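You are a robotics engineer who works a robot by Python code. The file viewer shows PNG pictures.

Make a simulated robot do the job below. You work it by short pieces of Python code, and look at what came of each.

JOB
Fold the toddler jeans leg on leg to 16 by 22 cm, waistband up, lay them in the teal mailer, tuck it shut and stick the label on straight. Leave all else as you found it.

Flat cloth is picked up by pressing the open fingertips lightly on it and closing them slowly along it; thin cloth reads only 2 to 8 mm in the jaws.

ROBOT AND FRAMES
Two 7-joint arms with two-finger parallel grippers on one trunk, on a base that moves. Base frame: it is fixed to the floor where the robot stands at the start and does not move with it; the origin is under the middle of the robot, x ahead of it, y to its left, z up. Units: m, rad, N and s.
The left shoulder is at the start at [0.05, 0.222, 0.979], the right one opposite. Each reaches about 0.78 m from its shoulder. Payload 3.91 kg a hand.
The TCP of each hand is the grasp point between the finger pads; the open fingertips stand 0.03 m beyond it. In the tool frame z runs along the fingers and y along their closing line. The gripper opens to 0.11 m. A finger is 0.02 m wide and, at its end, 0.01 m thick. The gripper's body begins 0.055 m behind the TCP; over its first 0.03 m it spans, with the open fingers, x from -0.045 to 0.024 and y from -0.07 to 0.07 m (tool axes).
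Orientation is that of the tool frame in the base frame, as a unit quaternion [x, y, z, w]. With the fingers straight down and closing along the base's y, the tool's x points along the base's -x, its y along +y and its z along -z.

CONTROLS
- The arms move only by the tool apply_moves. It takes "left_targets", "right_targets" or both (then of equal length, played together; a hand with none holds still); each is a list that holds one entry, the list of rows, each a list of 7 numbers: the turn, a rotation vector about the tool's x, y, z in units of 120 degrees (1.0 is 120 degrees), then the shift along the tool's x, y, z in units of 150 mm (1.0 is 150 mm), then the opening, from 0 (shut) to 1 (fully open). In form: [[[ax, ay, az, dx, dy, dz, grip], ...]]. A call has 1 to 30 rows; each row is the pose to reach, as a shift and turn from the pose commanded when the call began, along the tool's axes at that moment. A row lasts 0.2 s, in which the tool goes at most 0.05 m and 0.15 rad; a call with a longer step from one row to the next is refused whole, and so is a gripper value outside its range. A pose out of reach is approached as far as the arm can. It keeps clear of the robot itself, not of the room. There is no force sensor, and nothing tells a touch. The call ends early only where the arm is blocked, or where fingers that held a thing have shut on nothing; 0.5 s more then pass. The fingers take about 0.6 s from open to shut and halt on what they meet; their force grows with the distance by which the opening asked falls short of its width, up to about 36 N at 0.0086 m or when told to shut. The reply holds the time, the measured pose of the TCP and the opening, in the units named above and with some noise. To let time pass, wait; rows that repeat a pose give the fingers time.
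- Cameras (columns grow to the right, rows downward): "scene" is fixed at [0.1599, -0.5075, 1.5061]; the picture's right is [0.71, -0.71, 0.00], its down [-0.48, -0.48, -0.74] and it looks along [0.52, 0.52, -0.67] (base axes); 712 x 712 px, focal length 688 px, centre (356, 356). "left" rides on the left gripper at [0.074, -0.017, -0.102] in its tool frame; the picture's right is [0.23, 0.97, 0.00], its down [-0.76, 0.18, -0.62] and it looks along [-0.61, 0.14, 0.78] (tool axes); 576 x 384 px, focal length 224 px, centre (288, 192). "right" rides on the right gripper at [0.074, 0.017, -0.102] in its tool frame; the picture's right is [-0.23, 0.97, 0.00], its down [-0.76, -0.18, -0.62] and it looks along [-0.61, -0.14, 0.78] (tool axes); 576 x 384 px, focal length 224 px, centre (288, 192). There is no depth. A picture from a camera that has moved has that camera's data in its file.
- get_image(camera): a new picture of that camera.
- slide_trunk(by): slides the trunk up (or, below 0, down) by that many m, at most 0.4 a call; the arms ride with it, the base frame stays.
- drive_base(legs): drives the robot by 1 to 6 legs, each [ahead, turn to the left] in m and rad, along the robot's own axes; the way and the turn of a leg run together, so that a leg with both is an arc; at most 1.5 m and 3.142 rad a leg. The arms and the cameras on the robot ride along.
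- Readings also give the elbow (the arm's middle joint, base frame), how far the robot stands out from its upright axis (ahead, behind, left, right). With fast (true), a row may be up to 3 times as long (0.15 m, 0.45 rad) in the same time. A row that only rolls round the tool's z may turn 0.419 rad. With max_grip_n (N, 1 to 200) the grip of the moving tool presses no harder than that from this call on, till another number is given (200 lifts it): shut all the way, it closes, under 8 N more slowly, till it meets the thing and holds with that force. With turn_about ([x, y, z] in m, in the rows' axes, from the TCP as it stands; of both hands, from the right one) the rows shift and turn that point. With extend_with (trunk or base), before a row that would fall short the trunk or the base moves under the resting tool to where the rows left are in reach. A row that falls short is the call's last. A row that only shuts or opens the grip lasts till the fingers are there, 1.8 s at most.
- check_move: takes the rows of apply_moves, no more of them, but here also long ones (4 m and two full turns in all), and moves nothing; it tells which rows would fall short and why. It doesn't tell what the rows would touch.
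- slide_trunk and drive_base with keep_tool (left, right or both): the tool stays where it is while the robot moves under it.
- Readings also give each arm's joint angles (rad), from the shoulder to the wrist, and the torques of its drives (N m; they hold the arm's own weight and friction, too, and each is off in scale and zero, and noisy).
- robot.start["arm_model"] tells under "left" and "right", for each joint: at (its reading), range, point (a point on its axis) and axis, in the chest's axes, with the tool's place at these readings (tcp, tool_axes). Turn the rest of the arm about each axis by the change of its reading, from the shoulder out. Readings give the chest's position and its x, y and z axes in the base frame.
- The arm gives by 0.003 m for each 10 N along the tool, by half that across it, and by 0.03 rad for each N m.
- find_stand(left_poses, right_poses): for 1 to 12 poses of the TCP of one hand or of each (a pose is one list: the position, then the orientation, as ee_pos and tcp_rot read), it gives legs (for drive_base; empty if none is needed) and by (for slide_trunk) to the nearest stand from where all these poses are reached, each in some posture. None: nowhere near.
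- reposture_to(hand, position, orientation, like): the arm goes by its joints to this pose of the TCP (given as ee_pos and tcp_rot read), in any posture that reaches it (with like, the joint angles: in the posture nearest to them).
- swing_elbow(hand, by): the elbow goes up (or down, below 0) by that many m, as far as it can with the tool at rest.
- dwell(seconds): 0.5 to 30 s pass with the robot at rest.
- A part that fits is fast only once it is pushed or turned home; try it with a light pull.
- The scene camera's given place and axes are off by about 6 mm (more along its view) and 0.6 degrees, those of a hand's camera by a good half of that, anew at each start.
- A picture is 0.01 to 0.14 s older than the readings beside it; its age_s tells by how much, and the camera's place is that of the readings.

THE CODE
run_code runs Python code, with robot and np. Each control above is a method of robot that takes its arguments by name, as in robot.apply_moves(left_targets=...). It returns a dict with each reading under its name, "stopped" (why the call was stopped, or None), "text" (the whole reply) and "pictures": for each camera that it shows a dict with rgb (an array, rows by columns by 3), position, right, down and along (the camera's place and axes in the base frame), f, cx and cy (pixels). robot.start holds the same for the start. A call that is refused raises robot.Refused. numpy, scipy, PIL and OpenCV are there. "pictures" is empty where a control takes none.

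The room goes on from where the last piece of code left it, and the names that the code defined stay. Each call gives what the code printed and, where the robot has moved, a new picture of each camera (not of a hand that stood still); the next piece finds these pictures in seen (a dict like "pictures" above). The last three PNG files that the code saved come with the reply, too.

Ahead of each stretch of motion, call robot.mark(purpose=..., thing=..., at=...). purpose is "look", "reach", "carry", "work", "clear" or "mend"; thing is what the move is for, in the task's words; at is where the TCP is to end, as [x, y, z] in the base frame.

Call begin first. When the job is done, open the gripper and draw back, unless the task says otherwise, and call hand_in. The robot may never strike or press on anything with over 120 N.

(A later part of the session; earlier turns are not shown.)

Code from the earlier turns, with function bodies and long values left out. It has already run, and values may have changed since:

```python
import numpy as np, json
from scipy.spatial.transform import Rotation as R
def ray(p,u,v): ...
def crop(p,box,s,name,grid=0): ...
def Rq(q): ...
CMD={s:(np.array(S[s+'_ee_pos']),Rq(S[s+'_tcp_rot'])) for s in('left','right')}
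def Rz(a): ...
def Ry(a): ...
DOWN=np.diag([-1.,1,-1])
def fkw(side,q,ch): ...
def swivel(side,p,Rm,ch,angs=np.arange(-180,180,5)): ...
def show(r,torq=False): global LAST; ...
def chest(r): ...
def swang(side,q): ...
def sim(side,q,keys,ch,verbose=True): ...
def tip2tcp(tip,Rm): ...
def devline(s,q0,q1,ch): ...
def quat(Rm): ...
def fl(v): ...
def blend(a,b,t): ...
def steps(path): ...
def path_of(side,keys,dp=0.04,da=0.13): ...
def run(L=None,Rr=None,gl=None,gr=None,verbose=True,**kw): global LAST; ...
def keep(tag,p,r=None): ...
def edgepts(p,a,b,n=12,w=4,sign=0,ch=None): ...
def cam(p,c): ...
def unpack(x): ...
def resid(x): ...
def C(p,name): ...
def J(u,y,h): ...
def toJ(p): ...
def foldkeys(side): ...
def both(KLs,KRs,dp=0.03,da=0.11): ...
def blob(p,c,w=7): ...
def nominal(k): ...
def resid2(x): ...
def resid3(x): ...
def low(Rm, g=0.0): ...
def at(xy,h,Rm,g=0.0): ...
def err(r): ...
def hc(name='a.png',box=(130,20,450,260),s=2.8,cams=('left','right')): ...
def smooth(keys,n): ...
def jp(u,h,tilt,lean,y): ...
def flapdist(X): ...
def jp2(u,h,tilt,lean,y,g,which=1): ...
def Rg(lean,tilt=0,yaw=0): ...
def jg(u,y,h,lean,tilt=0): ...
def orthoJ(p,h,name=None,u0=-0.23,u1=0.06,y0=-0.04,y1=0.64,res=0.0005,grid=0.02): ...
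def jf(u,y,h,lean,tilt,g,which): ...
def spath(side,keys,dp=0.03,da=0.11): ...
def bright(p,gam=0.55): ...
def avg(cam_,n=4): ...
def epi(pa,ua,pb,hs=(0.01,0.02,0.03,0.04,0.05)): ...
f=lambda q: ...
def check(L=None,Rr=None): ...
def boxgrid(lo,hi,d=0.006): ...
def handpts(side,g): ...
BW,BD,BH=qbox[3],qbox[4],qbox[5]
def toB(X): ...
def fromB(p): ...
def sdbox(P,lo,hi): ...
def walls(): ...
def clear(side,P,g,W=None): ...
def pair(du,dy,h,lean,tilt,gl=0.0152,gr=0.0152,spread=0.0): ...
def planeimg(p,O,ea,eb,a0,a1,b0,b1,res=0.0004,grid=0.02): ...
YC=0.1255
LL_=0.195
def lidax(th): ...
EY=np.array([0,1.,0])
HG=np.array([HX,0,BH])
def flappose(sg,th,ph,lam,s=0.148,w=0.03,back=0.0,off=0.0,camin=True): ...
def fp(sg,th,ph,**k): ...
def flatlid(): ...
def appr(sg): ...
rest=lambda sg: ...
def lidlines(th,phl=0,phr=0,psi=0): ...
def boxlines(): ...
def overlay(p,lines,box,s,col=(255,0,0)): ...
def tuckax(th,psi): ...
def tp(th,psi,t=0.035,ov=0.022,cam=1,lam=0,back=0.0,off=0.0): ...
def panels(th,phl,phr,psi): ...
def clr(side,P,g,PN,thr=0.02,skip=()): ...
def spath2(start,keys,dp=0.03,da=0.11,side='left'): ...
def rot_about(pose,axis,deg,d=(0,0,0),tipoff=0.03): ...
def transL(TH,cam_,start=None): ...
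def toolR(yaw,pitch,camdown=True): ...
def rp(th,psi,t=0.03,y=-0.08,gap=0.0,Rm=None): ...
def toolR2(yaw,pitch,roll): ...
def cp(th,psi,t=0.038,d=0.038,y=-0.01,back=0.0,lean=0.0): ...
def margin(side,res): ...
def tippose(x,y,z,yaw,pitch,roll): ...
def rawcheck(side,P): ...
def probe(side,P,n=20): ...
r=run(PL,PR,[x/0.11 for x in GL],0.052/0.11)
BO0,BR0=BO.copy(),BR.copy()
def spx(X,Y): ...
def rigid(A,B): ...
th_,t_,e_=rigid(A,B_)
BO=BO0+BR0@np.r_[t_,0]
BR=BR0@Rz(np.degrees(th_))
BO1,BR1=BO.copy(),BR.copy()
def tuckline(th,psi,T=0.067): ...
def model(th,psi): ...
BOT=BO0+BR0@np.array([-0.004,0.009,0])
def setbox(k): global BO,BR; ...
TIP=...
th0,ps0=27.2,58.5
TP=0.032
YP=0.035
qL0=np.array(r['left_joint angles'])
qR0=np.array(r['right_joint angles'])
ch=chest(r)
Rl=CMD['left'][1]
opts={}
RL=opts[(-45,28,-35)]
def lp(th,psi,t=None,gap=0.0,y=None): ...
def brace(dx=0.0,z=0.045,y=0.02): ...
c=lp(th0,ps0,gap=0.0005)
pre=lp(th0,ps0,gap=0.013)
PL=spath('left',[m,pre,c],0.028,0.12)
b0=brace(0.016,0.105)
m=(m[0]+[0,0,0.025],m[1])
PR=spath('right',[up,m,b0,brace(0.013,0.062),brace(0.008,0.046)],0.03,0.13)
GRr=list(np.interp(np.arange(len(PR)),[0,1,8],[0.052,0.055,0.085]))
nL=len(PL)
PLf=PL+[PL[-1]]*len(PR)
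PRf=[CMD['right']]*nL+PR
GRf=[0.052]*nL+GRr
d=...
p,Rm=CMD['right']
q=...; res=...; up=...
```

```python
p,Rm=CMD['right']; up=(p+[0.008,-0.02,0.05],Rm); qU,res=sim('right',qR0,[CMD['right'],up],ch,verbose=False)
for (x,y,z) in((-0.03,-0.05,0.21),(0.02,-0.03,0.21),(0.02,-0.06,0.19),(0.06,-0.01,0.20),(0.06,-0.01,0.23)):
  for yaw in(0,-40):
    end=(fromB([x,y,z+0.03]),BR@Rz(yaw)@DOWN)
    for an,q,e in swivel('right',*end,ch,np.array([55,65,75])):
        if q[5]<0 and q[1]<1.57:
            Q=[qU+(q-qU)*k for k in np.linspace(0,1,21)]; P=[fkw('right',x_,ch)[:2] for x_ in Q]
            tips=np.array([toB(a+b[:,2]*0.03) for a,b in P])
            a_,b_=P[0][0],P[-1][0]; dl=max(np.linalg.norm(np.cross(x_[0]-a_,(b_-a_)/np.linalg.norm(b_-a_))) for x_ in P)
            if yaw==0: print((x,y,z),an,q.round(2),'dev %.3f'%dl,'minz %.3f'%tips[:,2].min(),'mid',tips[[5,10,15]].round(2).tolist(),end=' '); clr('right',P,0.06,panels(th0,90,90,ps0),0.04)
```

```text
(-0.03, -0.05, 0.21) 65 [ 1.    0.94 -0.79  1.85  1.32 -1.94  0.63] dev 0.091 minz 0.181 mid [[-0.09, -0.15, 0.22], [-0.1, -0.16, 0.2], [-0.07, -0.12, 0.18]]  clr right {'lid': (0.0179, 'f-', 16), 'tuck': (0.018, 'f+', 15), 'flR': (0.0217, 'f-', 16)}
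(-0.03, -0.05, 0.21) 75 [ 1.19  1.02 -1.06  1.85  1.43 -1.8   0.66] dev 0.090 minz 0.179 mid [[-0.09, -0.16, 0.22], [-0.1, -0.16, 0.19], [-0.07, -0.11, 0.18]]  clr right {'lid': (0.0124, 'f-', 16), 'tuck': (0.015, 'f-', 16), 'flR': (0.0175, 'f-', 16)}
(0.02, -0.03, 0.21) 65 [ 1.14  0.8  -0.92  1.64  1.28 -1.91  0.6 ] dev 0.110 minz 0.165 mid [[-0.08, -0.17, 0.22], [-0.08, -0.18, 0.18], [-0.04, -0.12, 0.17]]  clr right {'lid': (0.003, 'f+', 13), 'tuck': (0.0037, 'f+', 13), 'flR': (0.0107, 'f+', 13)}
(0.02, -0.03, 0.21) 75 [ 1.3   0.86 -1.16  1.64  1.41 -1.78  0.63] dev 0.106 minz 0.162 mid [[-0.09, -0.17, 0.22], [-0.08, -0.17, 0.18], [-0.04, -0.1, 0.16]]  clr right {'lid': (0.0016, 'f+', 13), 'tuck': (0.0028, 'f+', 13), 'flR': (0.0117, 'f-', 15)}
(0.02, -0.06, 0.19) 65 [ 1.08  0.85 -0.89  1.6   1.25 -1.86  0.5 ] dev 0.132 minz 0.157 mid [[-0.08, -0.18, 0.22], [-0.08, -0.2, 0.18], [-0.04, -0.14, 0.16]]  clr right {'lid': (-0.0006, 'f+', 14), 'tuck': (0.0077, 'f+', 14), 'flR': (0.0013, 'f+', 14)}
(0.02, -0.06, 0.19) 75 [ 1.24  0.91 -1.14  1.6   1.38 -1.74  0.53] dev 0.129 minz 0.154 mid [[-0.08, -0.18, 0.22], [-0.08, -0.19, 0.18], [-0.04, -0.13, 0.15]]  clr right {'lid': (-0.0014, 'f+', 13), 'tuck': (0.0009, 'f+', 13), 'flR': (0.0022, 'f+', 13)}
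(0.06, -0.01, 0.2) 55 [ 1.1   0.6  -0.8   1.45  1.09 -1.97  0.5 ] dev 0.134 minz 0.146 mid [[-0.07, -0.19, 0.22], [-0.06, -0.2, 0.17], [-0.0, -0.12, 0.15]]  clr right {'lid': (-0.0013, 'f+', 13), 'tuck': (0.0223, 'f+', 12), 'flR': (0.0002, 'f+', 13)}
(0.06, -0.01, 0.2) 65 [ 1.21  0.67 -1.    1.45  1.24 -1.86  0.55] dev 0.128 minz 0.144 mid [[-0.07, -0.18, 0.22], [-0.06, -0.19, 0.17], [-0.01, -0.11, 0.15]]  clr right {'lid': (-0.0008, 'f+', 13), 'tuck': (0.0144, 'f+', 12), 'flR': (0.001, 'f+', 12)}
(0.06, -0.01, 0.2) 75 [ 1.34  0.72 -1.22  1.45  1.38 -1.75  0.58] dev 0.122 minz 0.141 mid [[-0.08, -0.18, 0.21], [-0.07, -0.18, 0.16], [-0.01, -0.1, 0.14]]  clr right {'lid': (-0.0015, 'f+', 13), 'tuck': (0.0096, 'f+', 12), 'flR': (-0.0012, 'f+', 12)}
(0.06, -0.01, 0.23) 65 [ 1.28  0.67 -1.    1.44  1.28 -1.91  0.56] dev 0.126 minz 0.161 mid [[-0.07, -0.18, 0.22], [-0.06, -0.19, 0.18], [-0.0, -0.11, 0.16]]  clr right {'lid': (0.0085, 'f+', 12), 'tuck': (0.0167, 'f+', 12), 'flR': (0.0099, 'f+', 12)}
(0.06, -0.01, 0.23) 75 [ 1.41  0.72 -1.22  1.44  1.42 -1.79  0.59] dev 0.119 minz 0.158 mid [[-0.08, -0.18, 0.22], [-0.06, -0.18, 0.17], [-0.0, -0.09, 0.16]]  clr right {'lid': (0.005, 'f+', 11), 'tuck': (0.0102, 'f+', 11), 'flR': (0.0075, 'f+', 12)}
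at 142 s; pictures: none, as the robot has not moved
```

```python
p,Rm=CMD['right']; up=(p+[0.008,-0.025,0.075],Rm); qU,res=sim('right',qR0,[CMD['right'],up],ch,verbose=False); print(qU.round(2),margin('right',res))
for (x,y,z,pitch,yaw) in((0.02,-0.05,0.24,72,-20),(0.04,-0.04,0.23,70,-20),(0.0,-0.07,0.24,75,-30),(0.05,-0.03,0.25,72,-15)):
    Re=BR@Ry(-(90-pitch))@Rz(yaw)@DOWN; end=(fromB([x,y,z])-Re[:,2]*0.03,Re)
    for an,q,e in swivel('right',*end,ch,np.array([60,72])):
        if q[5]<0 and q[1]<1.57:
            Q=[qU+(q-qU)*k for k in np.linspace(0,1,21)]; P=[fkw('right',x_,ch)[:2] for x_ in Q]
            tips=np.array([toB(a+b[:,2]*0.03) for a,b in P])
            print((x,y,z),an,q.round(2),'minz %.3f'%tips[:,2].min(),'mid',tips[[5,10,15]].round(2).tolist(),end=' '); clr('right',P,0.06,panels(th0,90,90,ps0),0.08)
            q2,res=sim('right',q,[end,brace(0.016,0.11),brace(0.008,0.046)],ch,verbose=False); print('     then',q2.round(2),margin('right',res))
```

```text
[-0.39  2.21  0.19  2.16  1.83 -0.9  -0.88] [0.52 0.27 2.36 0.32 1.03 1.11 2.12]
(0.02, -0.05, 0.24) 60 [ 0.92  0.92 -0.62  1.92  1.13 -1.8   0.93] minz 0.211 mid [[-0.08, -0.15, 0.24], [-0.07, -0.16, 0.22], [-0.03, -0.12, 0.21]]  clr right {'lid': (0.0454, 'f+', 13), 'tuck': (0.0457, 'f+', 12), 'flR': (0.051, 'f+', 13)}
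     then [ 1.03  0.35 -0.98  0.93  0.95 -1.55  0.33] [1.84 0.76 1.59 0.63 1.75 0.21 2.09]
(0.02, -0.05, 0.24) 72 [ 1.13  1.04 -0.92  1.92  1.25 -1.64  1.  ] minz 0.210 mid [[-0.08, -0.15, 0.24], [-0.08, -0.16, 0.22], [-0.03, -0.12, 0.21]]  clr right {'lid': (0.045, 'f+', 13), 'tuck': (0.0454, 'f+', 13), 'flR': (0.0519, 'f+', 13)}
     then [ 1.12  0.4  -1.2   0.93  1.13 -1.47  0.38] [1.75 0.8  1.37 0.63 1.62 0.36 2.03]
(0.04, -0.04, 0.23) 60 [ 0.94  0.88 -0.68  1.88  1.07 -1.74  0.94] minz 0.201 mid [[-0.08, -0.15, 0.24], [-0.06, -0.16, 0.21], [-0.02, -0.12, 0.2]]  clr right {'lid': (0.0372, 'f+', 12), 'tuck': (0.0376, 'f+', 12), 'flR': (0.042, 'f+', 12)}
     then [ 1.04  0.36 -1.    0.93  0.96 -1.54  0.34] [1.83 0.76 1.57 0.67 1.8  0.27 2.09]
(0.04, -0.04, 0.23) 72 [ 1.15  1.   -0.97  1.88  1.2  -1.59  1.01] minz 0.199 mid [[-0.08, -0.15, 0.24], [-0.07, -0.16, 0.21], [-0.02, -0.11, 0.2]]  clr right {'lid': (0.0368, 'f+', 12), 'tuck': (0.0372, 'f+', 12), 'flR': (0.0415, 'f+', 12)}
     then [ 1.13  0.4  -1.22  0.93  1.15 -1.46  0.38] [1.74 0.8  1.35 0.67 1.67 0.41 2.02]
(0.0, -0.07, 0.24) 60 [ 0.87  0.97 -0.55  1.93  1.17 -1.85  1.07] minz 0.218 mid [[-0.08, -0.14, 0.24], [-0.08, -0.16, 0.23], [-0.05, -0.13, 0.22]]  clr right {'lid': (0.0519, 'f+', 13), 'tuck': (0.052, 'f+', 13), 'flR': (0.0577, 'f+', 13)}
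     then [ 1.03  0.35 -0.97  0.93  0.94 -1.55  0.33] [1.84 0.75 1.6  0.61 1.7  0.16 1.96]
(0.0, -0.07, 0.24) 72 [ 1.08  1.1  -0.86  1.93  1.3  -1.69  1.13] minz 0.216 mid [[-0.08, -0.15, 0.24], [-0.08, -0.16, 0.23], [-0.05, -0.13, 0.22]]  clr right {'lid': (0.0512, 'f+', 13), 'tuck': (0.0513, 'f+', 13), 'flR': (0.0553, 'f-', 16)}
     then [ 1.11  0.39 -1.17  0.93  1.11 -1.48  0.37] [1.76 0.79 1.4  0.61 1.57 0.32 1.9 ]
(0.05, -0.03, 0.25) 60 [ 1.06  0.83 -0.74  1.81  1.11 -1.8   0.86] minz 0.207 mid [[-0.08, -0.15, 0.24], [-0.06, -0.17, 0.22], [-0.01, -0.12, 0.21]]  clr right {'lid': (0.0436, 'f+', 12), 'tuck': (0.044, 'f+', 11), 'flR': (0.0476, 'f+', 12)}
     then [ 1.05  0.36 -1.03  0.93  0.99 -1.53  0.34] [1.82 0.77 1.54 0.74 1.76 0.21 2.16]
(0.05, -0.03, 0.25) 72 [ 1.26  0.93 -1.03  1.81  1.25 -1.65  0.93] minz 0.205 mid [[-0.08, -0.16, 0.24], [-0.06, -0.16, 0.22], [-0.01, -0.11, 0.21]]  clr right {'lid': (0.043, 'f+', 11), 'tuck': (0.0431, 'f+', 11), 'flR': (0.0472, 'f+', 12)}
     then [ 1.14  0.4  -1.25  0.93  1.17 -1.45  0.39] [1.71 0.81 1.31 0.74 1.62 0.36 2.1 ]
at 142 s; pictures: none, as the robot has not moved
```

```python
Re=BR@Ry(-18)@Rz(25)@DOWN; end=(fromB([0.03,-0.045,0.237])-Re[:,2]*0.03,Re)
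qE=[q for an,q,e in swivel('right',*end,ch,np.array([72])) if q[5]<0 and q[1]<1.57][0]; print(qE.round(2))
PRu=[(p+(up[0]-p)*k,Rm) for k in(0.15,0.45,0.8,1.0)]
PLf=PL+[PL[-1]]*4; PRf=[CMD['right']]*len(PL)+PRu
GLf=[0.0125,0.006]+[0.0]*(len(PLf)-2); GRf=[0.052]*len(PL)+[0.056,0.065,0.075,0.085]
if check(PLf,PRf):
    robot.mark(purpose="mend",thing="tuck flap of the teal mailer",at=[float(x) for x in PL[-1][0]])
    r=run(PLf,PRf,[g/0.11 for g in GLf],[g/0.11 for g in GRf]); err(r)
    qU=np.array(r['right_joint angles']); ch=chest(r)
    Q=[qU+(qE-qU)*k for k in np.linspace(0,1,21)]; P=[fkw('right',x_,ch)[:2] for x_ in Q]
    clr('right',P,0.085,panels(th0,90,90,ps0),0.08)
    HL=CMD['left'][0]+np.vstack(list(handpts('left',0).values()))[::5]@CMD['left'][1].T
    print('hand-hand',min(np.linalg.norm(HL[:,None]-(b[0]+np.vstack(list(handpts('right',0.085).values()))[::5]@b[1].T)[None],axis=2).min() for b in P))
    Lp=C(avg('left',3),'L'); Rp=C(avg('right',3),'R'); S=C(avg('scene',3),'S')
    overlay(Lp,model(th0,ps0),(100,0,480,240),3).save('ov.png'); overlay(S,model(th0,ps0),(295,325,595,585),4).save('s.png')
```

```text
[ 1.16  1.01 -0.96  1.88  1.24 -1.63  0.22]
check: every row is in reach
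t 146.2 stopped None base [0.2057, 0.0556, 0.01] chest [0.2036, 0.0526, 1.2191] out [0.44, 0.29, 0.29, 0.53]
  left [0.5297, -0.1489, 0.9684] [-0.199, 0.862, -0.386, 0.26] gap 0.0 elb [0.385, 0.22, 0.958] q [0.454, -0.127, -1.299, 1.848, -0.157, -1.292, 1.874] 
  right [0.5883, -0.2567, 1.0553] [0.726, -0.682, 0.063, -0.066] gap 0.085 elb [0.346, -0.405, 1.378] q [-0.393, 2.208, 0.199, 2.157, 1.826, -0.909, -0.874] 
  err left [-0.7 -0.2  0.3] mm [-0.004 -0.002  0.004] [5.79, -5.17, 2.82, 4.02, -0.6, -0.03, 0.06] gap 0.0
  err right [-0.1  0.8  0.6] mm [-0.001  0.     0.001] [7.55, 6.72, 3.92, -1.43, -0.2, 0.21, 0.14] gap 0.085
 clr right {'lid': (0.0335, 'f+', 14), 'tuck': (0.0337, 'f+', 14), 'flR': (0.0448, 'f+', 13)}
hand-hand 0.09552129053824063
at 146 s; pictures: scene, right, left, ov.png, s.png
```

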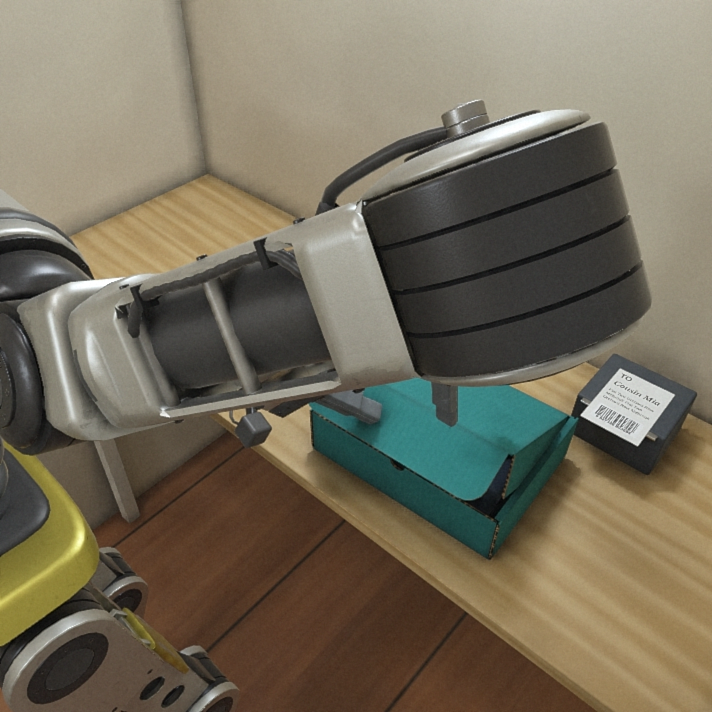

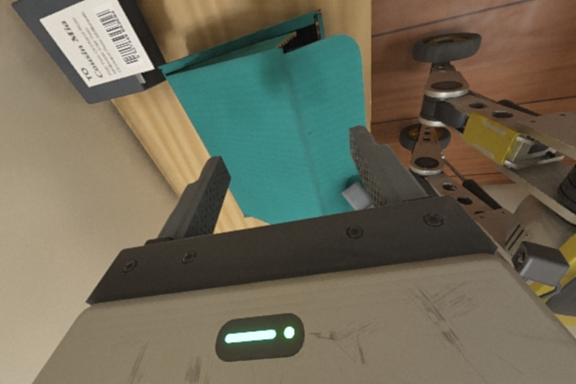

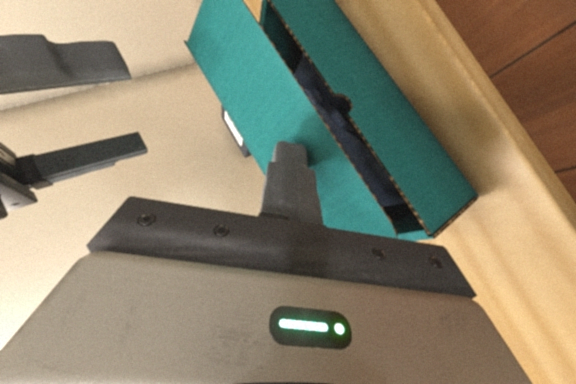

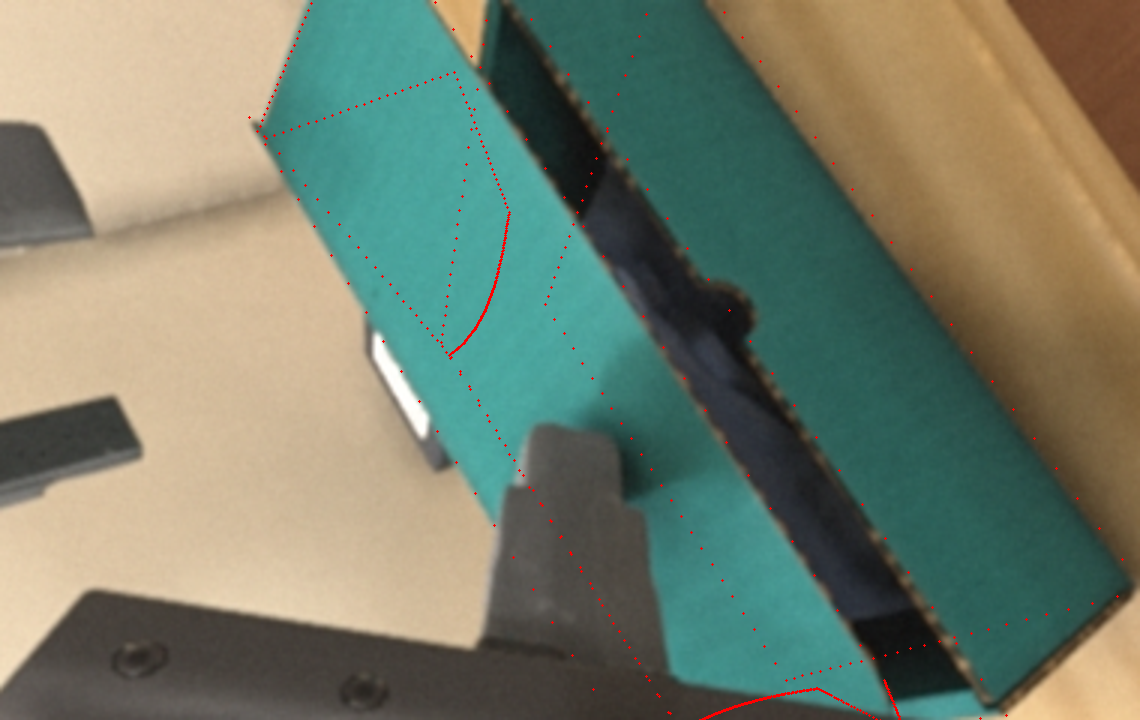

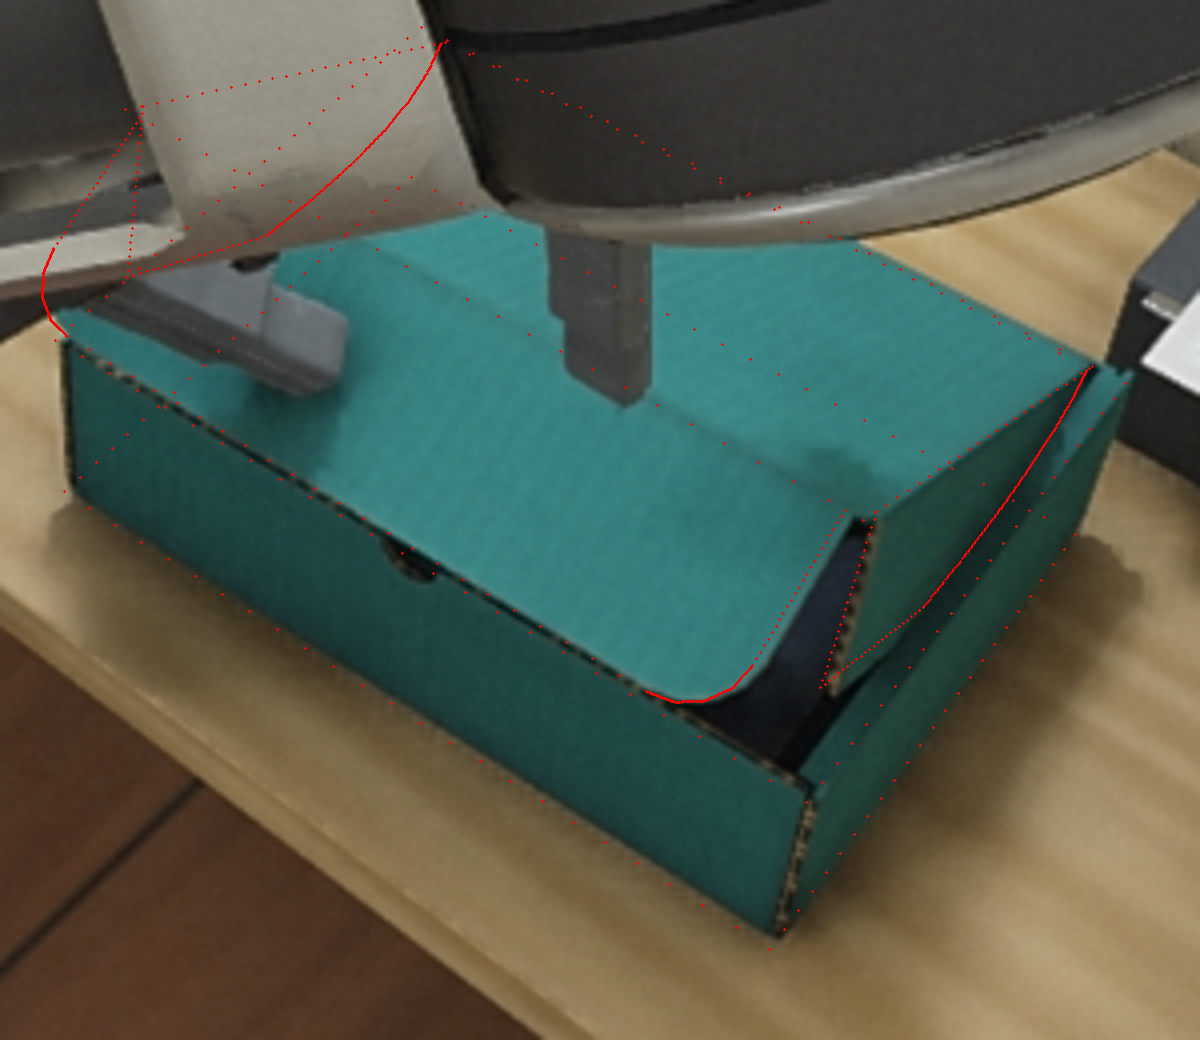

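```python
robot.mark(purpose="mend",thing="back wall of the teal mailer, to brace it",at=[float(x) for x in brace(0.008,0.046)[0]])
r=robot.reposture_to(hand='right',position=fl(end[0]),orientation=fl(quat(end[1])),like=fl(qE)); print(r['text'][:300]); show(r)
CMD['right']=end; err(r)
```

```text
time_s: 149.7
left_ee_pos: [0.53, -0.1482, 0.9678]
left_tcp_rot: [-0.199, 0.863, -0.385, 0.26]
left_finger_gap: 0.0
left_joint angles: [0.454, -0.126, -1.297, 1.848, -0.157, -1.29, 1.874]
left_joint torques: [6.34, -6.38, 3.13, 3.92, -0.57, 0.38, 0.08]
left_elbow: [0.385, 0.22, 0.958]
right_ee_pos: 
t 149.7 stopped None base [0.2057, 0.0556, 0.01] chest [0.2036, 0.0526, 1.2193] out [0.52, 0.29, 0.29, 0.54]
  left [0.53, -0.1482, 0.9678] [-0.199, 0.863, -0.385, 0.26] gap 0.0 elb [0.385, 0.22, 0.958] q [0.454, -0.126, -1.297, 1.848, -0.157, -1.29, 1.874] 
  right [0.6853, -0.2216, 1.0647] [-0.265, 0.951, -0.026, 0.155] gap 0.085 elb [0.421, -0.41, 1.158] q [1.14, 1.005, -0.934, 1.887, 1.23, -1.642, 0.213] 
  err left [-0.4  0.5 -0.3] mm [-0.002 -0.001  0.004] [6.34, -6.38, 3.13, 3.92, -0.57, 0.38, 0.08] gap 0.0
  err right [-0.1 -0.5  0.5] mm [-0.    -0.002 -0.002] [10.21, 2.46, 5.69, 1.06, -0.25, 0.37, 0.01] gap 0.085
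at 150 s; pictures: scene, right
```

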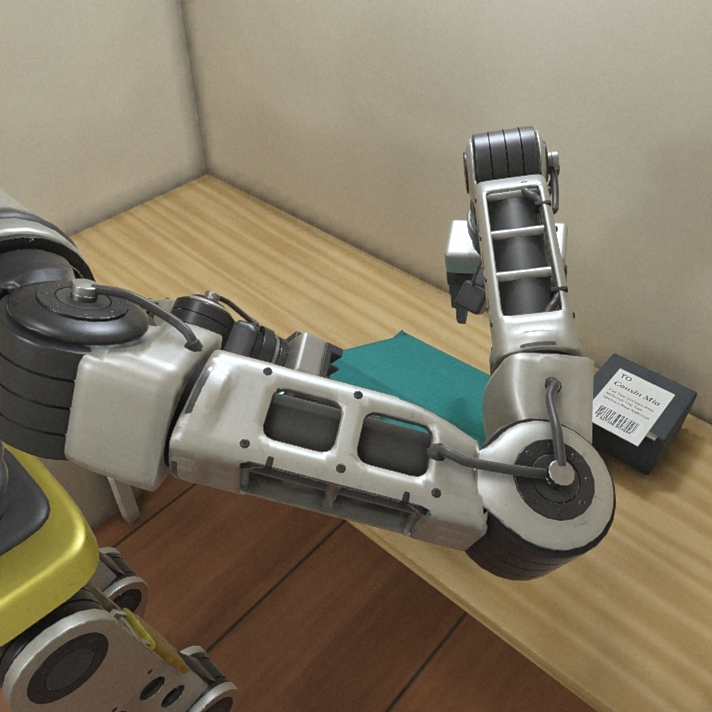

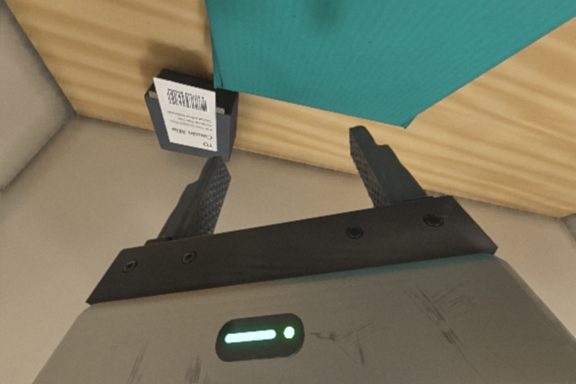

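```python
BO1=BO1+BR1@np.array([0.001,-0.0005,0]); setbox(0)
PR=spath('right',[brace(0.012,0.135),brace(0.013,0.075),brace(0.007,0.046)],0.032,0.12)
clr('right',PR,0.085,panels(th0,90,90,ps0),0.03); n0=len(PR)
PL=[CMD['left']]*n0; PR.append(brace(0.001)); PL.append(lp(th0,ps0,gap=0.0005))
for k in(0.1,0.24,0.4,0.56,0.72,0.87,0.96,1.0):
    setbox(k); PR.append(brace(0.0)); PL.append(lp(th0-(th0-25.2)*k,ps0+(88-ps0)*k))
print(np.array([x[0] for x in PL[n0:]]).round(4),np.array([x[0] for x in PR[n0:]]).round(4)); print(steps(PR),steps(PL))
if check(PL,PR):
    r=run(PL,PR); err(r)
    Lp=C(avg('left',3),'L'); Rp=C(avg('right',3),'R'); S=C(avg('scene',3),'S')
    overlay(Lp,model(25.2,88),(130,0,510,260),3).save('ov.png'); overlay(S,model(25.2,88),(295,325,595,585),4).save('s.png')
```

```text
clr right {'back': (0.007, 'f-', 9), 'lid': (0.0081, 'f-', 9)}
[[ 0.5314 -0.149   0.9681]
 [ 0.5305 -0.1481  0.9651]
 [ 0.529  -0.1467  0.9618]
 [ 0.5276 -0.1452  0.9581]
 [ 0.5262 -0.1443  0.9546]
 [ 0.5247 -0.1444  0.9512]
 [ 0.5234 -0.1445  0.9483]
 [ 0.5227 -0.1446  0.9466]
 [ 0.5224 -0.1446  0.9459]] [[ 0.7685 -0.1471  0.8737]
 [ 0.7661 -0.1483  0.8737]
 [ 0.7641 -0.1499  0.8737]
 [ 0.7617 -0.1516  0.8737]
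 [ 0.7592 -0.1527  0.8737]
 [ 0.7565 -0.1528  0.8737]
 [ 0.7539 -0.1529  0.8737]
 [ 0.7523 -0.1529  0.8737]
 [ 0.7516 -0.153   0.8737]]
(np.float64(0.03044134171325861), 0.12343441853868849) (np.float64(0.004250161495712847), 0.026389378290154357)
check: every row is in reach
t 153.8 stopped None base [0.2057, 0.0556, 0.01] chest [0.2036, 0.0529, 1.2202] out [0.59, 0.29, 0.29, 0.41]
  left [0.5192, -0.1451, 0.9467] [-0.162, 0.843, -0.395, 0.328] gap 0.0 elb [0.372, 0.236, 0.95] q [0.408, -0.072, -1.401, 1.826, -0.374, -1.189, 1.922] 
  right [0.7548, -0.1529, 0.8754] [-0.03, 1.0, 0.0, 0.007] gap 0.085 elb [0.497, -0.286, 1.089] q [1.037, 0.473, -1.11, 1.101, 1.061, -1.51, 0.48] 
  err left [-3.2 -0.5  0.8] mm [-0.006  0.003 -0.005] [6.34, -4.12, 4.5, 2.66, -1.15, -0.12, 0.07] gap 0.0
  err right [3.2 0.1 1.7] mm [ 0.    -0.014 -0.001] [10.39, 1.63, 2.26, 3.04, 0.71, -1.53, 0.1] gap 0.085
at 154 s; pictures: scene, right, left, ov.png, s.png
```

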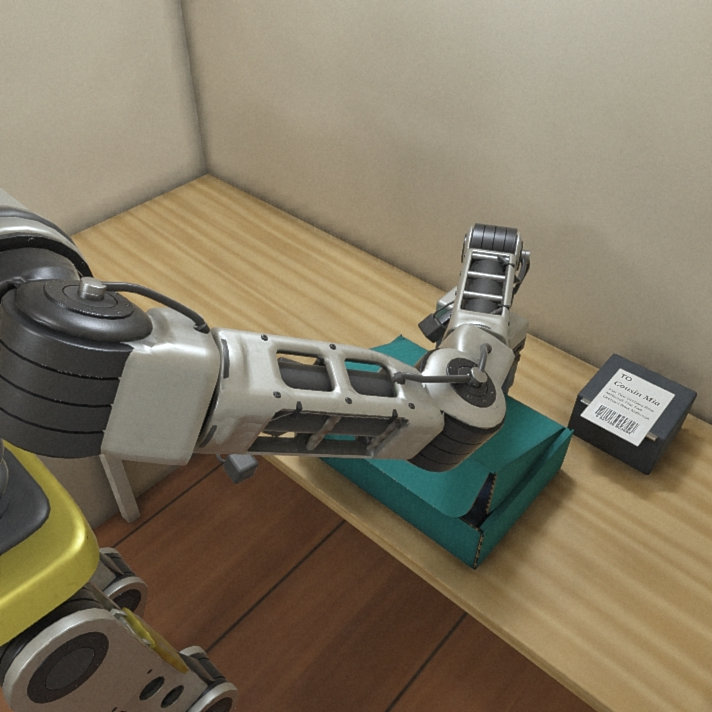

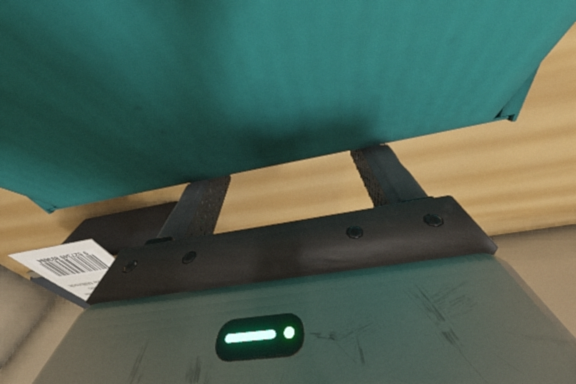

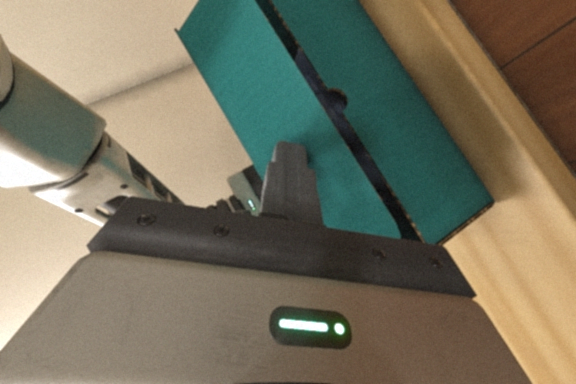

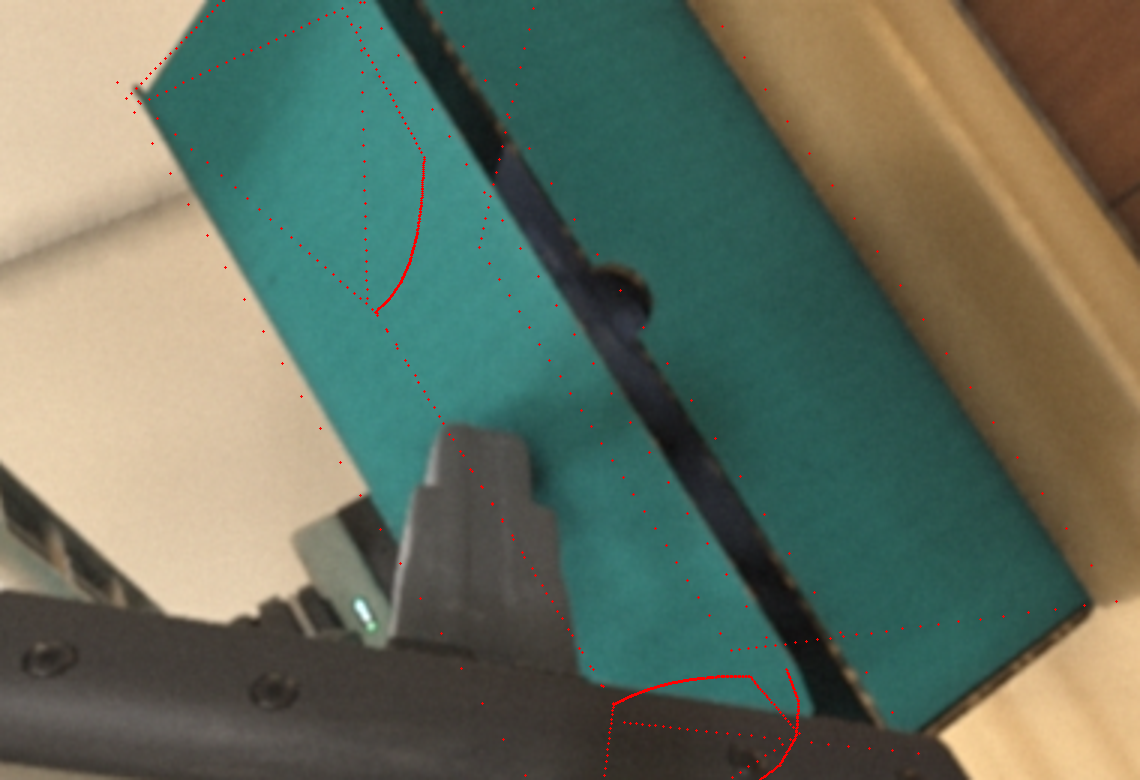

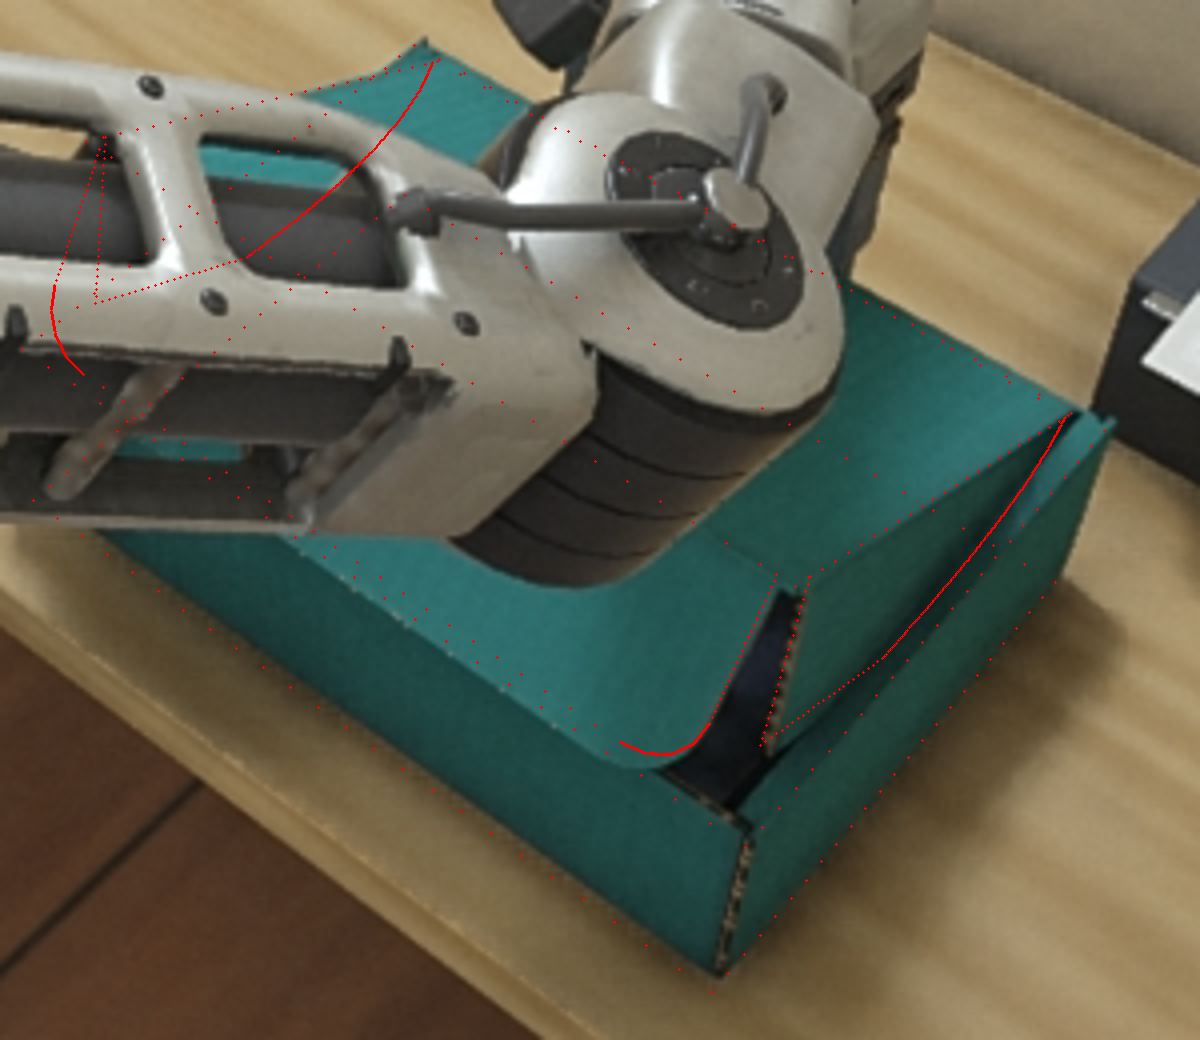

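```python
from scipy.optimize import least_squares
def feats(x):
    dx,dy,dyaw,th,psi=x; O=BO+BR@[dx,dy,0]; Rm=BR@Rz(dyaw); f=lambda P:O+np.array(P,float)@Rm.T
    u,n=lidax(th); et,en=tuckax(th,psi); Cr=HG+u*LL_; a,b=BD/2,BW/2; bis=(en+n)/np.linalg.norm(en+n)
    return {'crease':f([Cr-bis*0.0015+EY*0.12,Cr-bis*0.0015-EY*0.12]),'tip':f([Cr+et*0.066-en*0.0015+EY*0.1,Cr+et*0.066-en*0.0015-EY*0.1]),
     'ftop':f([[-a+0.0015,b,BH],[-a+0.0015,-b,BH]]),'fbot':f([[-a,b,0],[-a,-b,0]]),'flv':f([[-a+.001,b,0],[-a+.001,b,BH]]),'frv':f([[-a+.001,-b,0],[-a+.001,-b,BH]]),
     'rbot':f([[-a,-b,0],[a,-b,0]]),'rtop':f([[-a,-b,BH],[a,-b,BH]]),'hinge':f([HG+EY*.12+[0.0015,0,0.001],HG-EY*.12+[0.0015,0,0.001]]),
     'lidR':f([HG-EY*(YC+.001)-n*0.001,Cr-EY*(YC+.001)-n*0.001]),'lidL':f([HG+EY*(YC+.001)-n*0.001,Cr+EY*(YC+.001)-n*0.001])}
def fitbox(obs,x0):
    def res(x):
        F=feats(x); o=[]
        for p,name,pts in obs:
            A,B=F[name]-p['position']; nn=np.cross(A,B); nn/=np.linalg.norm(nn); t=(B-A)/np.linalg.norm(B-A)
            for u_,v_ in pts:
                _,d=ray(p,u_,v_); d=d/np.linalg.norm(d); rng=np.linalg.norm(np.cross(A,t))/np.linalg.norm(np.cross(d,t)); o.append(d@nn*rng*1000)
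        return np.r_[o,(np.array(x)-x0)*[30,30,.1,.01,.01]]
    s=least_squares(res,np.array(x0,float),x_scale=[.001,.001,.3,.3,1]); print('fit',s.x.round(4),'rms %.2f'%np.sqrt(np.mean(s.fun**2)),s.fun[:-5].round(1)); return s.x
lpx=lambda P:[(130+X/3,Y/3) for X,Y in P]; sp=lambda P:[spx(*q) for q in P]
obs=[(Lp,'crease',lpx([(150,108),(250,290),(368,495)])),(Lp,'tip',lpx([(378,0),(497,182),(600,352),(700,510)])),
(Lp,'ftop',lpx([(425,5),(520,160),(700,445),(880,725)])),(Lp,'fbot',lpx([(688,0),(900,318),(1090,603)])),(Lp,'flv',lpx([(1088,608),(925,735)])),
(S,'frv',sp([(721,970),(750,838)])),(S,'fbot',sp([(720,977),(100,538)])),(S,'rbot',sp([(728,975),(1064,578)])),(S,'hinge',sp([(860,288),(1070,410),(450,58)])),(S,'tip',sp([(440,655),(600,755)])),(S,'crease',sp([(700,532),(775,585)])),(S,'lidR',sp([(810,592),(1065,415)]))]
x=fitbox(obs,[0,0,0,24,78])
def report(x,r):
    dx,dy,dyaw,th,psi=x; u,n=lidax(th); et,en=tuckax(th,psi); Cr=HG+u*LL_; tip=Cr+et*0.066-en*0.0015
    print('tip x %.4f (wall inner -0.0964) above rim %.4f'%(tip[0],tip[2]-BH))
    O=BO+BR@[dx,dy,0]; Rm=BR@Rz(dyaw); X=((np.array(r['left_ee_pos'])+TIP@Rq(r['left_tcp_rot']).T)-O)@Rm-Cr
    i=np.argmax(X@en); print('contact t %.4f off %.4f y %.3f'%(X[i]@et,-X[i]@en-0.0015,X[i][1]),'lowest t %.4f'%(X@et).max())
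report(x,r)
```

```text
fit [ 0.0038 -0.0002 -0.2696 23.4742 76.1548] rms 1.00 [ 0.5 -1.2 -1.9  0.3  1.   0.3  0.3  0.2 -0.6 -0.9 -0.6 -0.7 -1.1 -1.5
  0.6  0.  -0.4 -0.9 -2.3  0.7  0.4  0.5  1.4  2.4  1.6  1.6 -0.9 -0.8
  0.4 -0.8  1.1]
tip x -0.1222 (wall inner -0.0964) above rim 0.0261
contact t 0.0300 off 0.0016 y 0.034 lowest t 0.0442
at 154 s; pictures: none, as the robot has not moved
```

```python
def commit(x):
    global BO,BR
    BO=BO+BR@[x[0],x[1],0]; BR=BR@Rz(x[2])
commit(x); YP=0.034
cur=lp(23.5,76.2,0.030); bias=CMD['left'][0]-cur[0]; print(bias.round(4))
ks=np.array([0.1,0.25,0.42,0.6,0.77,0.91,1.0])
PL=[]
for k in ks:
    p_,R_=lp(23.5-0.6*k,76.2+(110-76.2)*k,0.030-0.0015*k); PL.append((p_+bias,R_))
print(steps([CMD['left']]+PL),np.array([q[0] for q in PL]).round(4))
robot.mark(purpose="work",thing="tuck flap of the teal mailer",at=[float(v) for v in PL[-1][0]])
r=run(PL,None); err(r)
Lp=C(avg('left',3),'L'); S=C(avg('scene',3),'S')
overlay(Lp,model(22.9,110),(130,0,510,260),3).save('ov.png'); overlay(S,model(22.9,110),(295,325,595,585),4).save('s.png')
```

```text
[ 0.0011  0.0006 -0.0005]
(np.float64(0.0032251164187427133), 0.03487167845484667) [[ 0.5234 -0.1446  0.9442]
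 [ 0.5251 -0.1446  0.9418]
 [ 0.5272 -0.1446  0.9394]
 [ 0.5295 -0.1446  0.9372]
 [ 0.5318 -0.1446  0.9354]
 [ 0.5337 -0.1446  0.9341]
 [ 0.535  -0.1445  0.9333]]
t 155.7 stopped None base [0.2057, 0.0556, 0.01] chest [0.2037, 0.0528, 1.2192] out [0.59, 0.29, 0.29, 0.41]
  left [0.5334, -0.1449, 0.9328] [-0.136, 0.824, -0.394, 0.384] gap 0.0 elb [0.376, 0.241, 0.95] q [0.424, -0.052, -1.443, 1.751, -0.508, -1.108, 1.972] 
  right [0.7544, -0.153, 0.8753] [-0.03, 1.0, 0.0, 0.006] gap 0.085 elb [0.497, -0.286, 1.088] q [1.038, 0.473, -1.11, 1.103, 1.061, -1.513, 0.482] 
  err left [-1.6 -0.4 -0.5] mm [0.002 0.002 0.002] [6.16, -5.4, 4.23, 3.75, -1.27, -0.08, 0.11] gap 0.0
  err right [ 2.8 -0.   1.6] mm [ 0.    -0.012 -0.001] [11.09, 1.95, 2.32, 2.5, 0.65, -1.24, 0.06] gap 0.085
at 156 s; pictures: scene, left, ov.png, s.png
```

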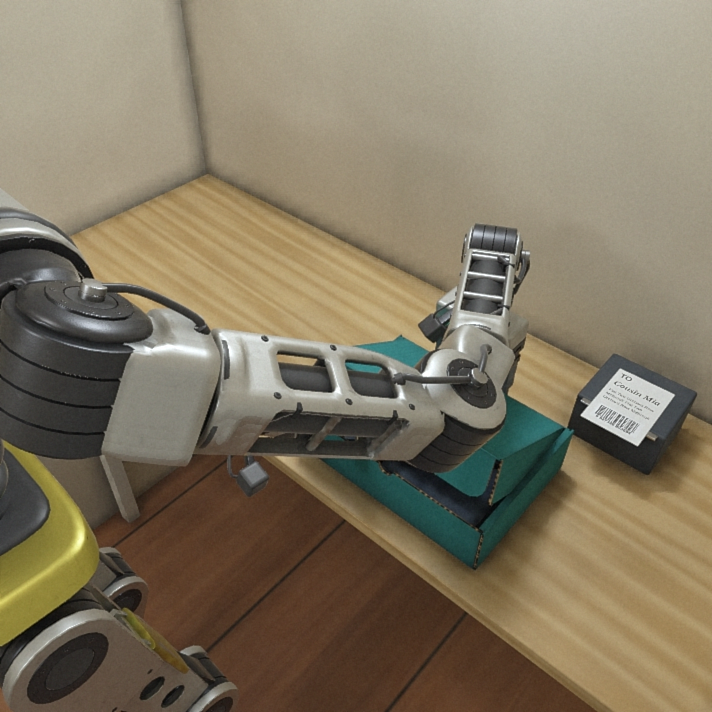

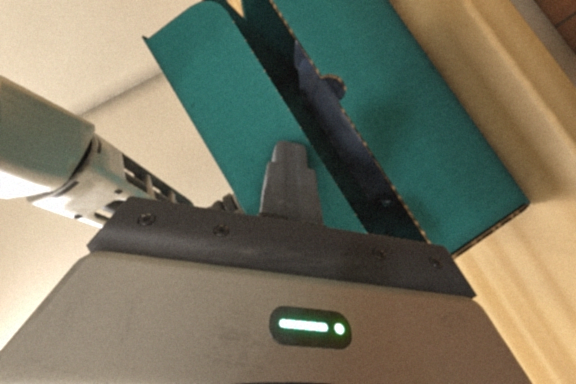

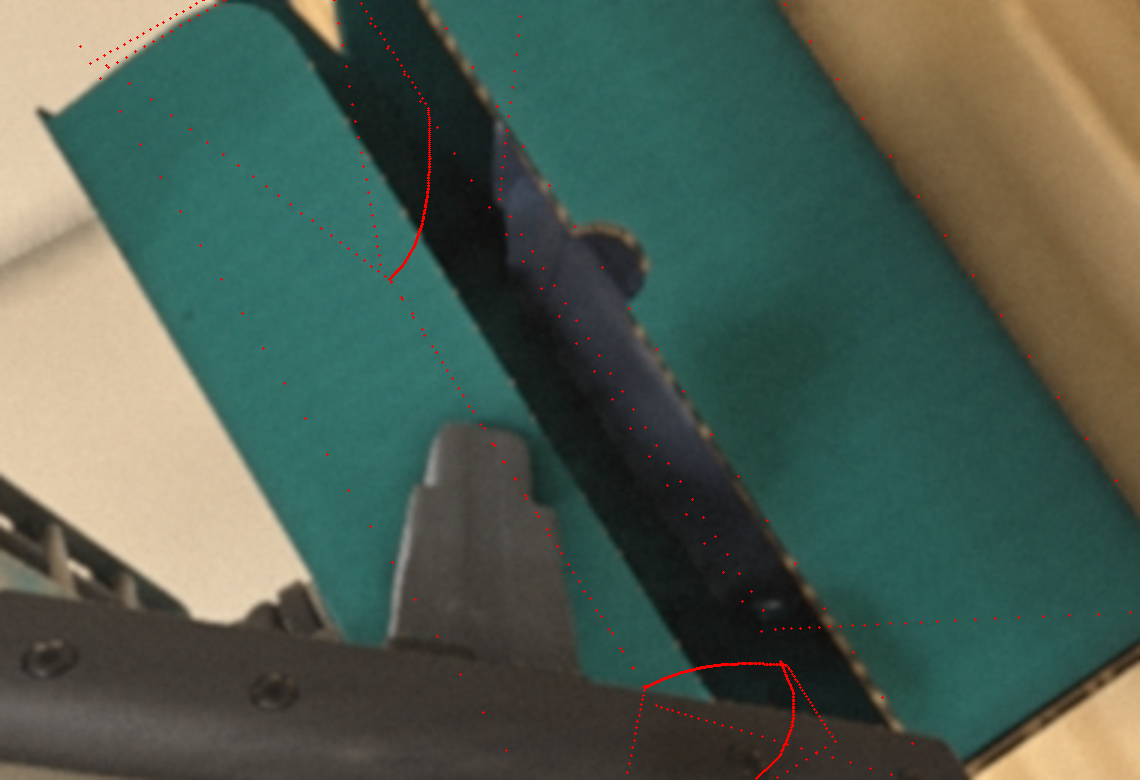

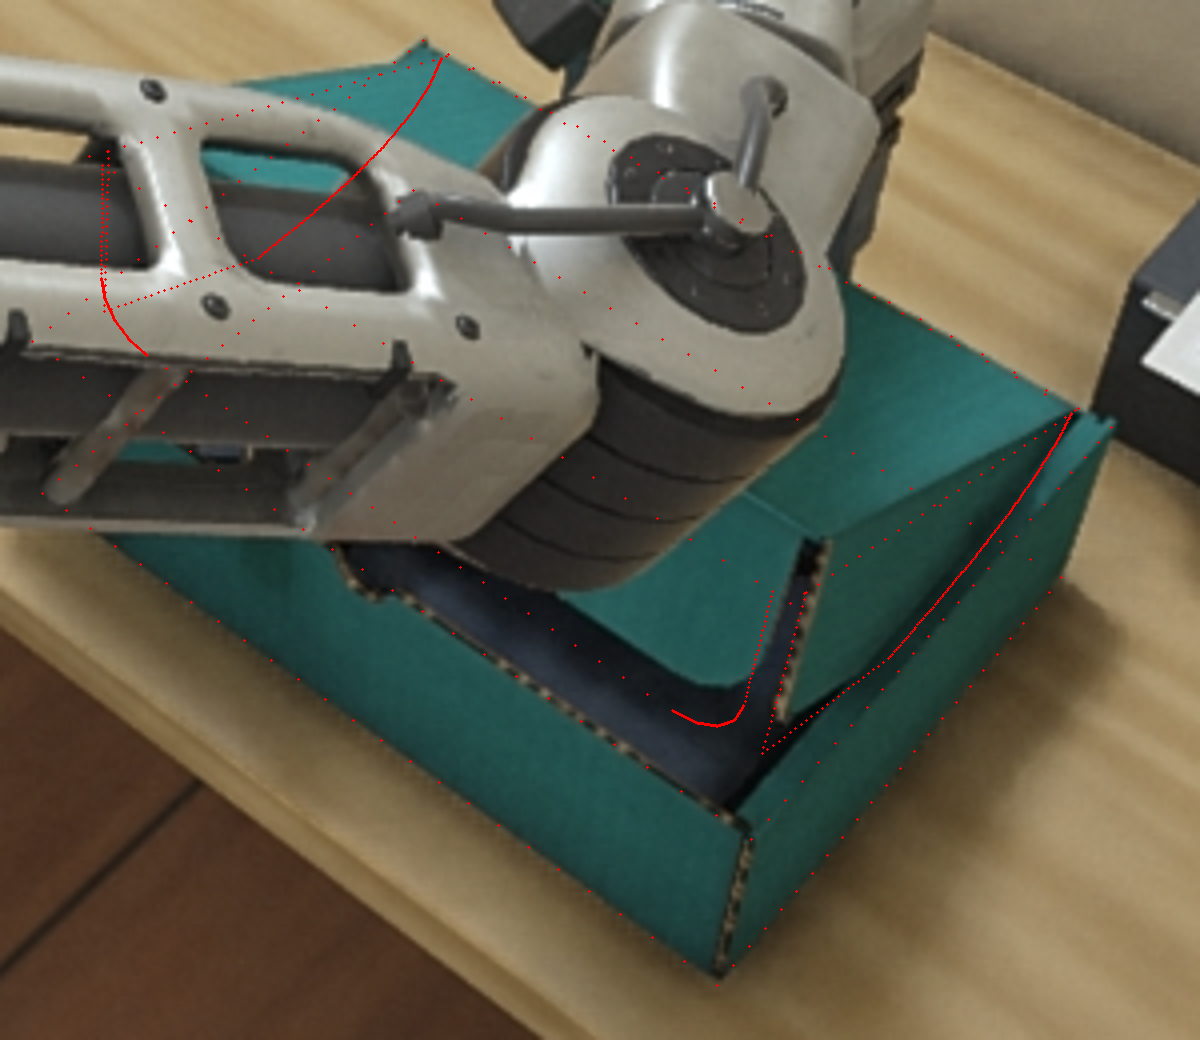

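```python
obs=[(Lp,'crease',lpx([(52,135),(200,395),(345,635)])),(Lp,'tip',lpx([(310,62),(405,215),(513,382),(680,642)])),
(Lp,'ftop',lpx([(425,5),(545,185),(700,425),(890,722)])),(Lp,'fbot',lpx([(780,5),(1138,520)])),(Lp,'flv',lpx([(1138,660),(975,775)])),
(S,'frv',sp([(721,970),(750,838)])),(S,'fbot',sp([(720,977),(100,538)])),(S,'rbot',sp([(728,975),(1064,578)])),(S,'hinge',sp([(860,288),(1070,410),(450,58)])),(S,'tip',sp([(570,597),(690,678)])),(S,'crease',sp([(750,497),(805,535)])),(S,'lidR',sp([(830,540),(1068,412)]))]
x=fitbox(obs,[0,0,0,28,100]); report(x,r)
overlay(Lp,model(x[3],x[4]),(130,0,510,260),3).save('ov.png')
crop(Lp,(250,110,350,210),8,'l.png')
```

```text
fit [ -0.0005   0.0004   0.0931  28.5818 109.1779] rms 0.87 [ 0.1 -1.3 -0.7  0.2 -0.2  0.3  0.8 -0.7 -0.2 -0.5 -1.1 -1.1 -1.3 -0.6
 -1.1 -0.  -0.5 -2.5  0.1  0.7  1.1  1.1  2.2  1.1 -0.2  0.1 -0.3  0.5
 -0.9  0.6]
tip x -0.0856 (wall inner -0.0964) above rim 0.0284
contact t 0.0481 off 0.0016 y 0.033 lowest t 0.0597
at 156 s; pictures: ov.png, l.png
```

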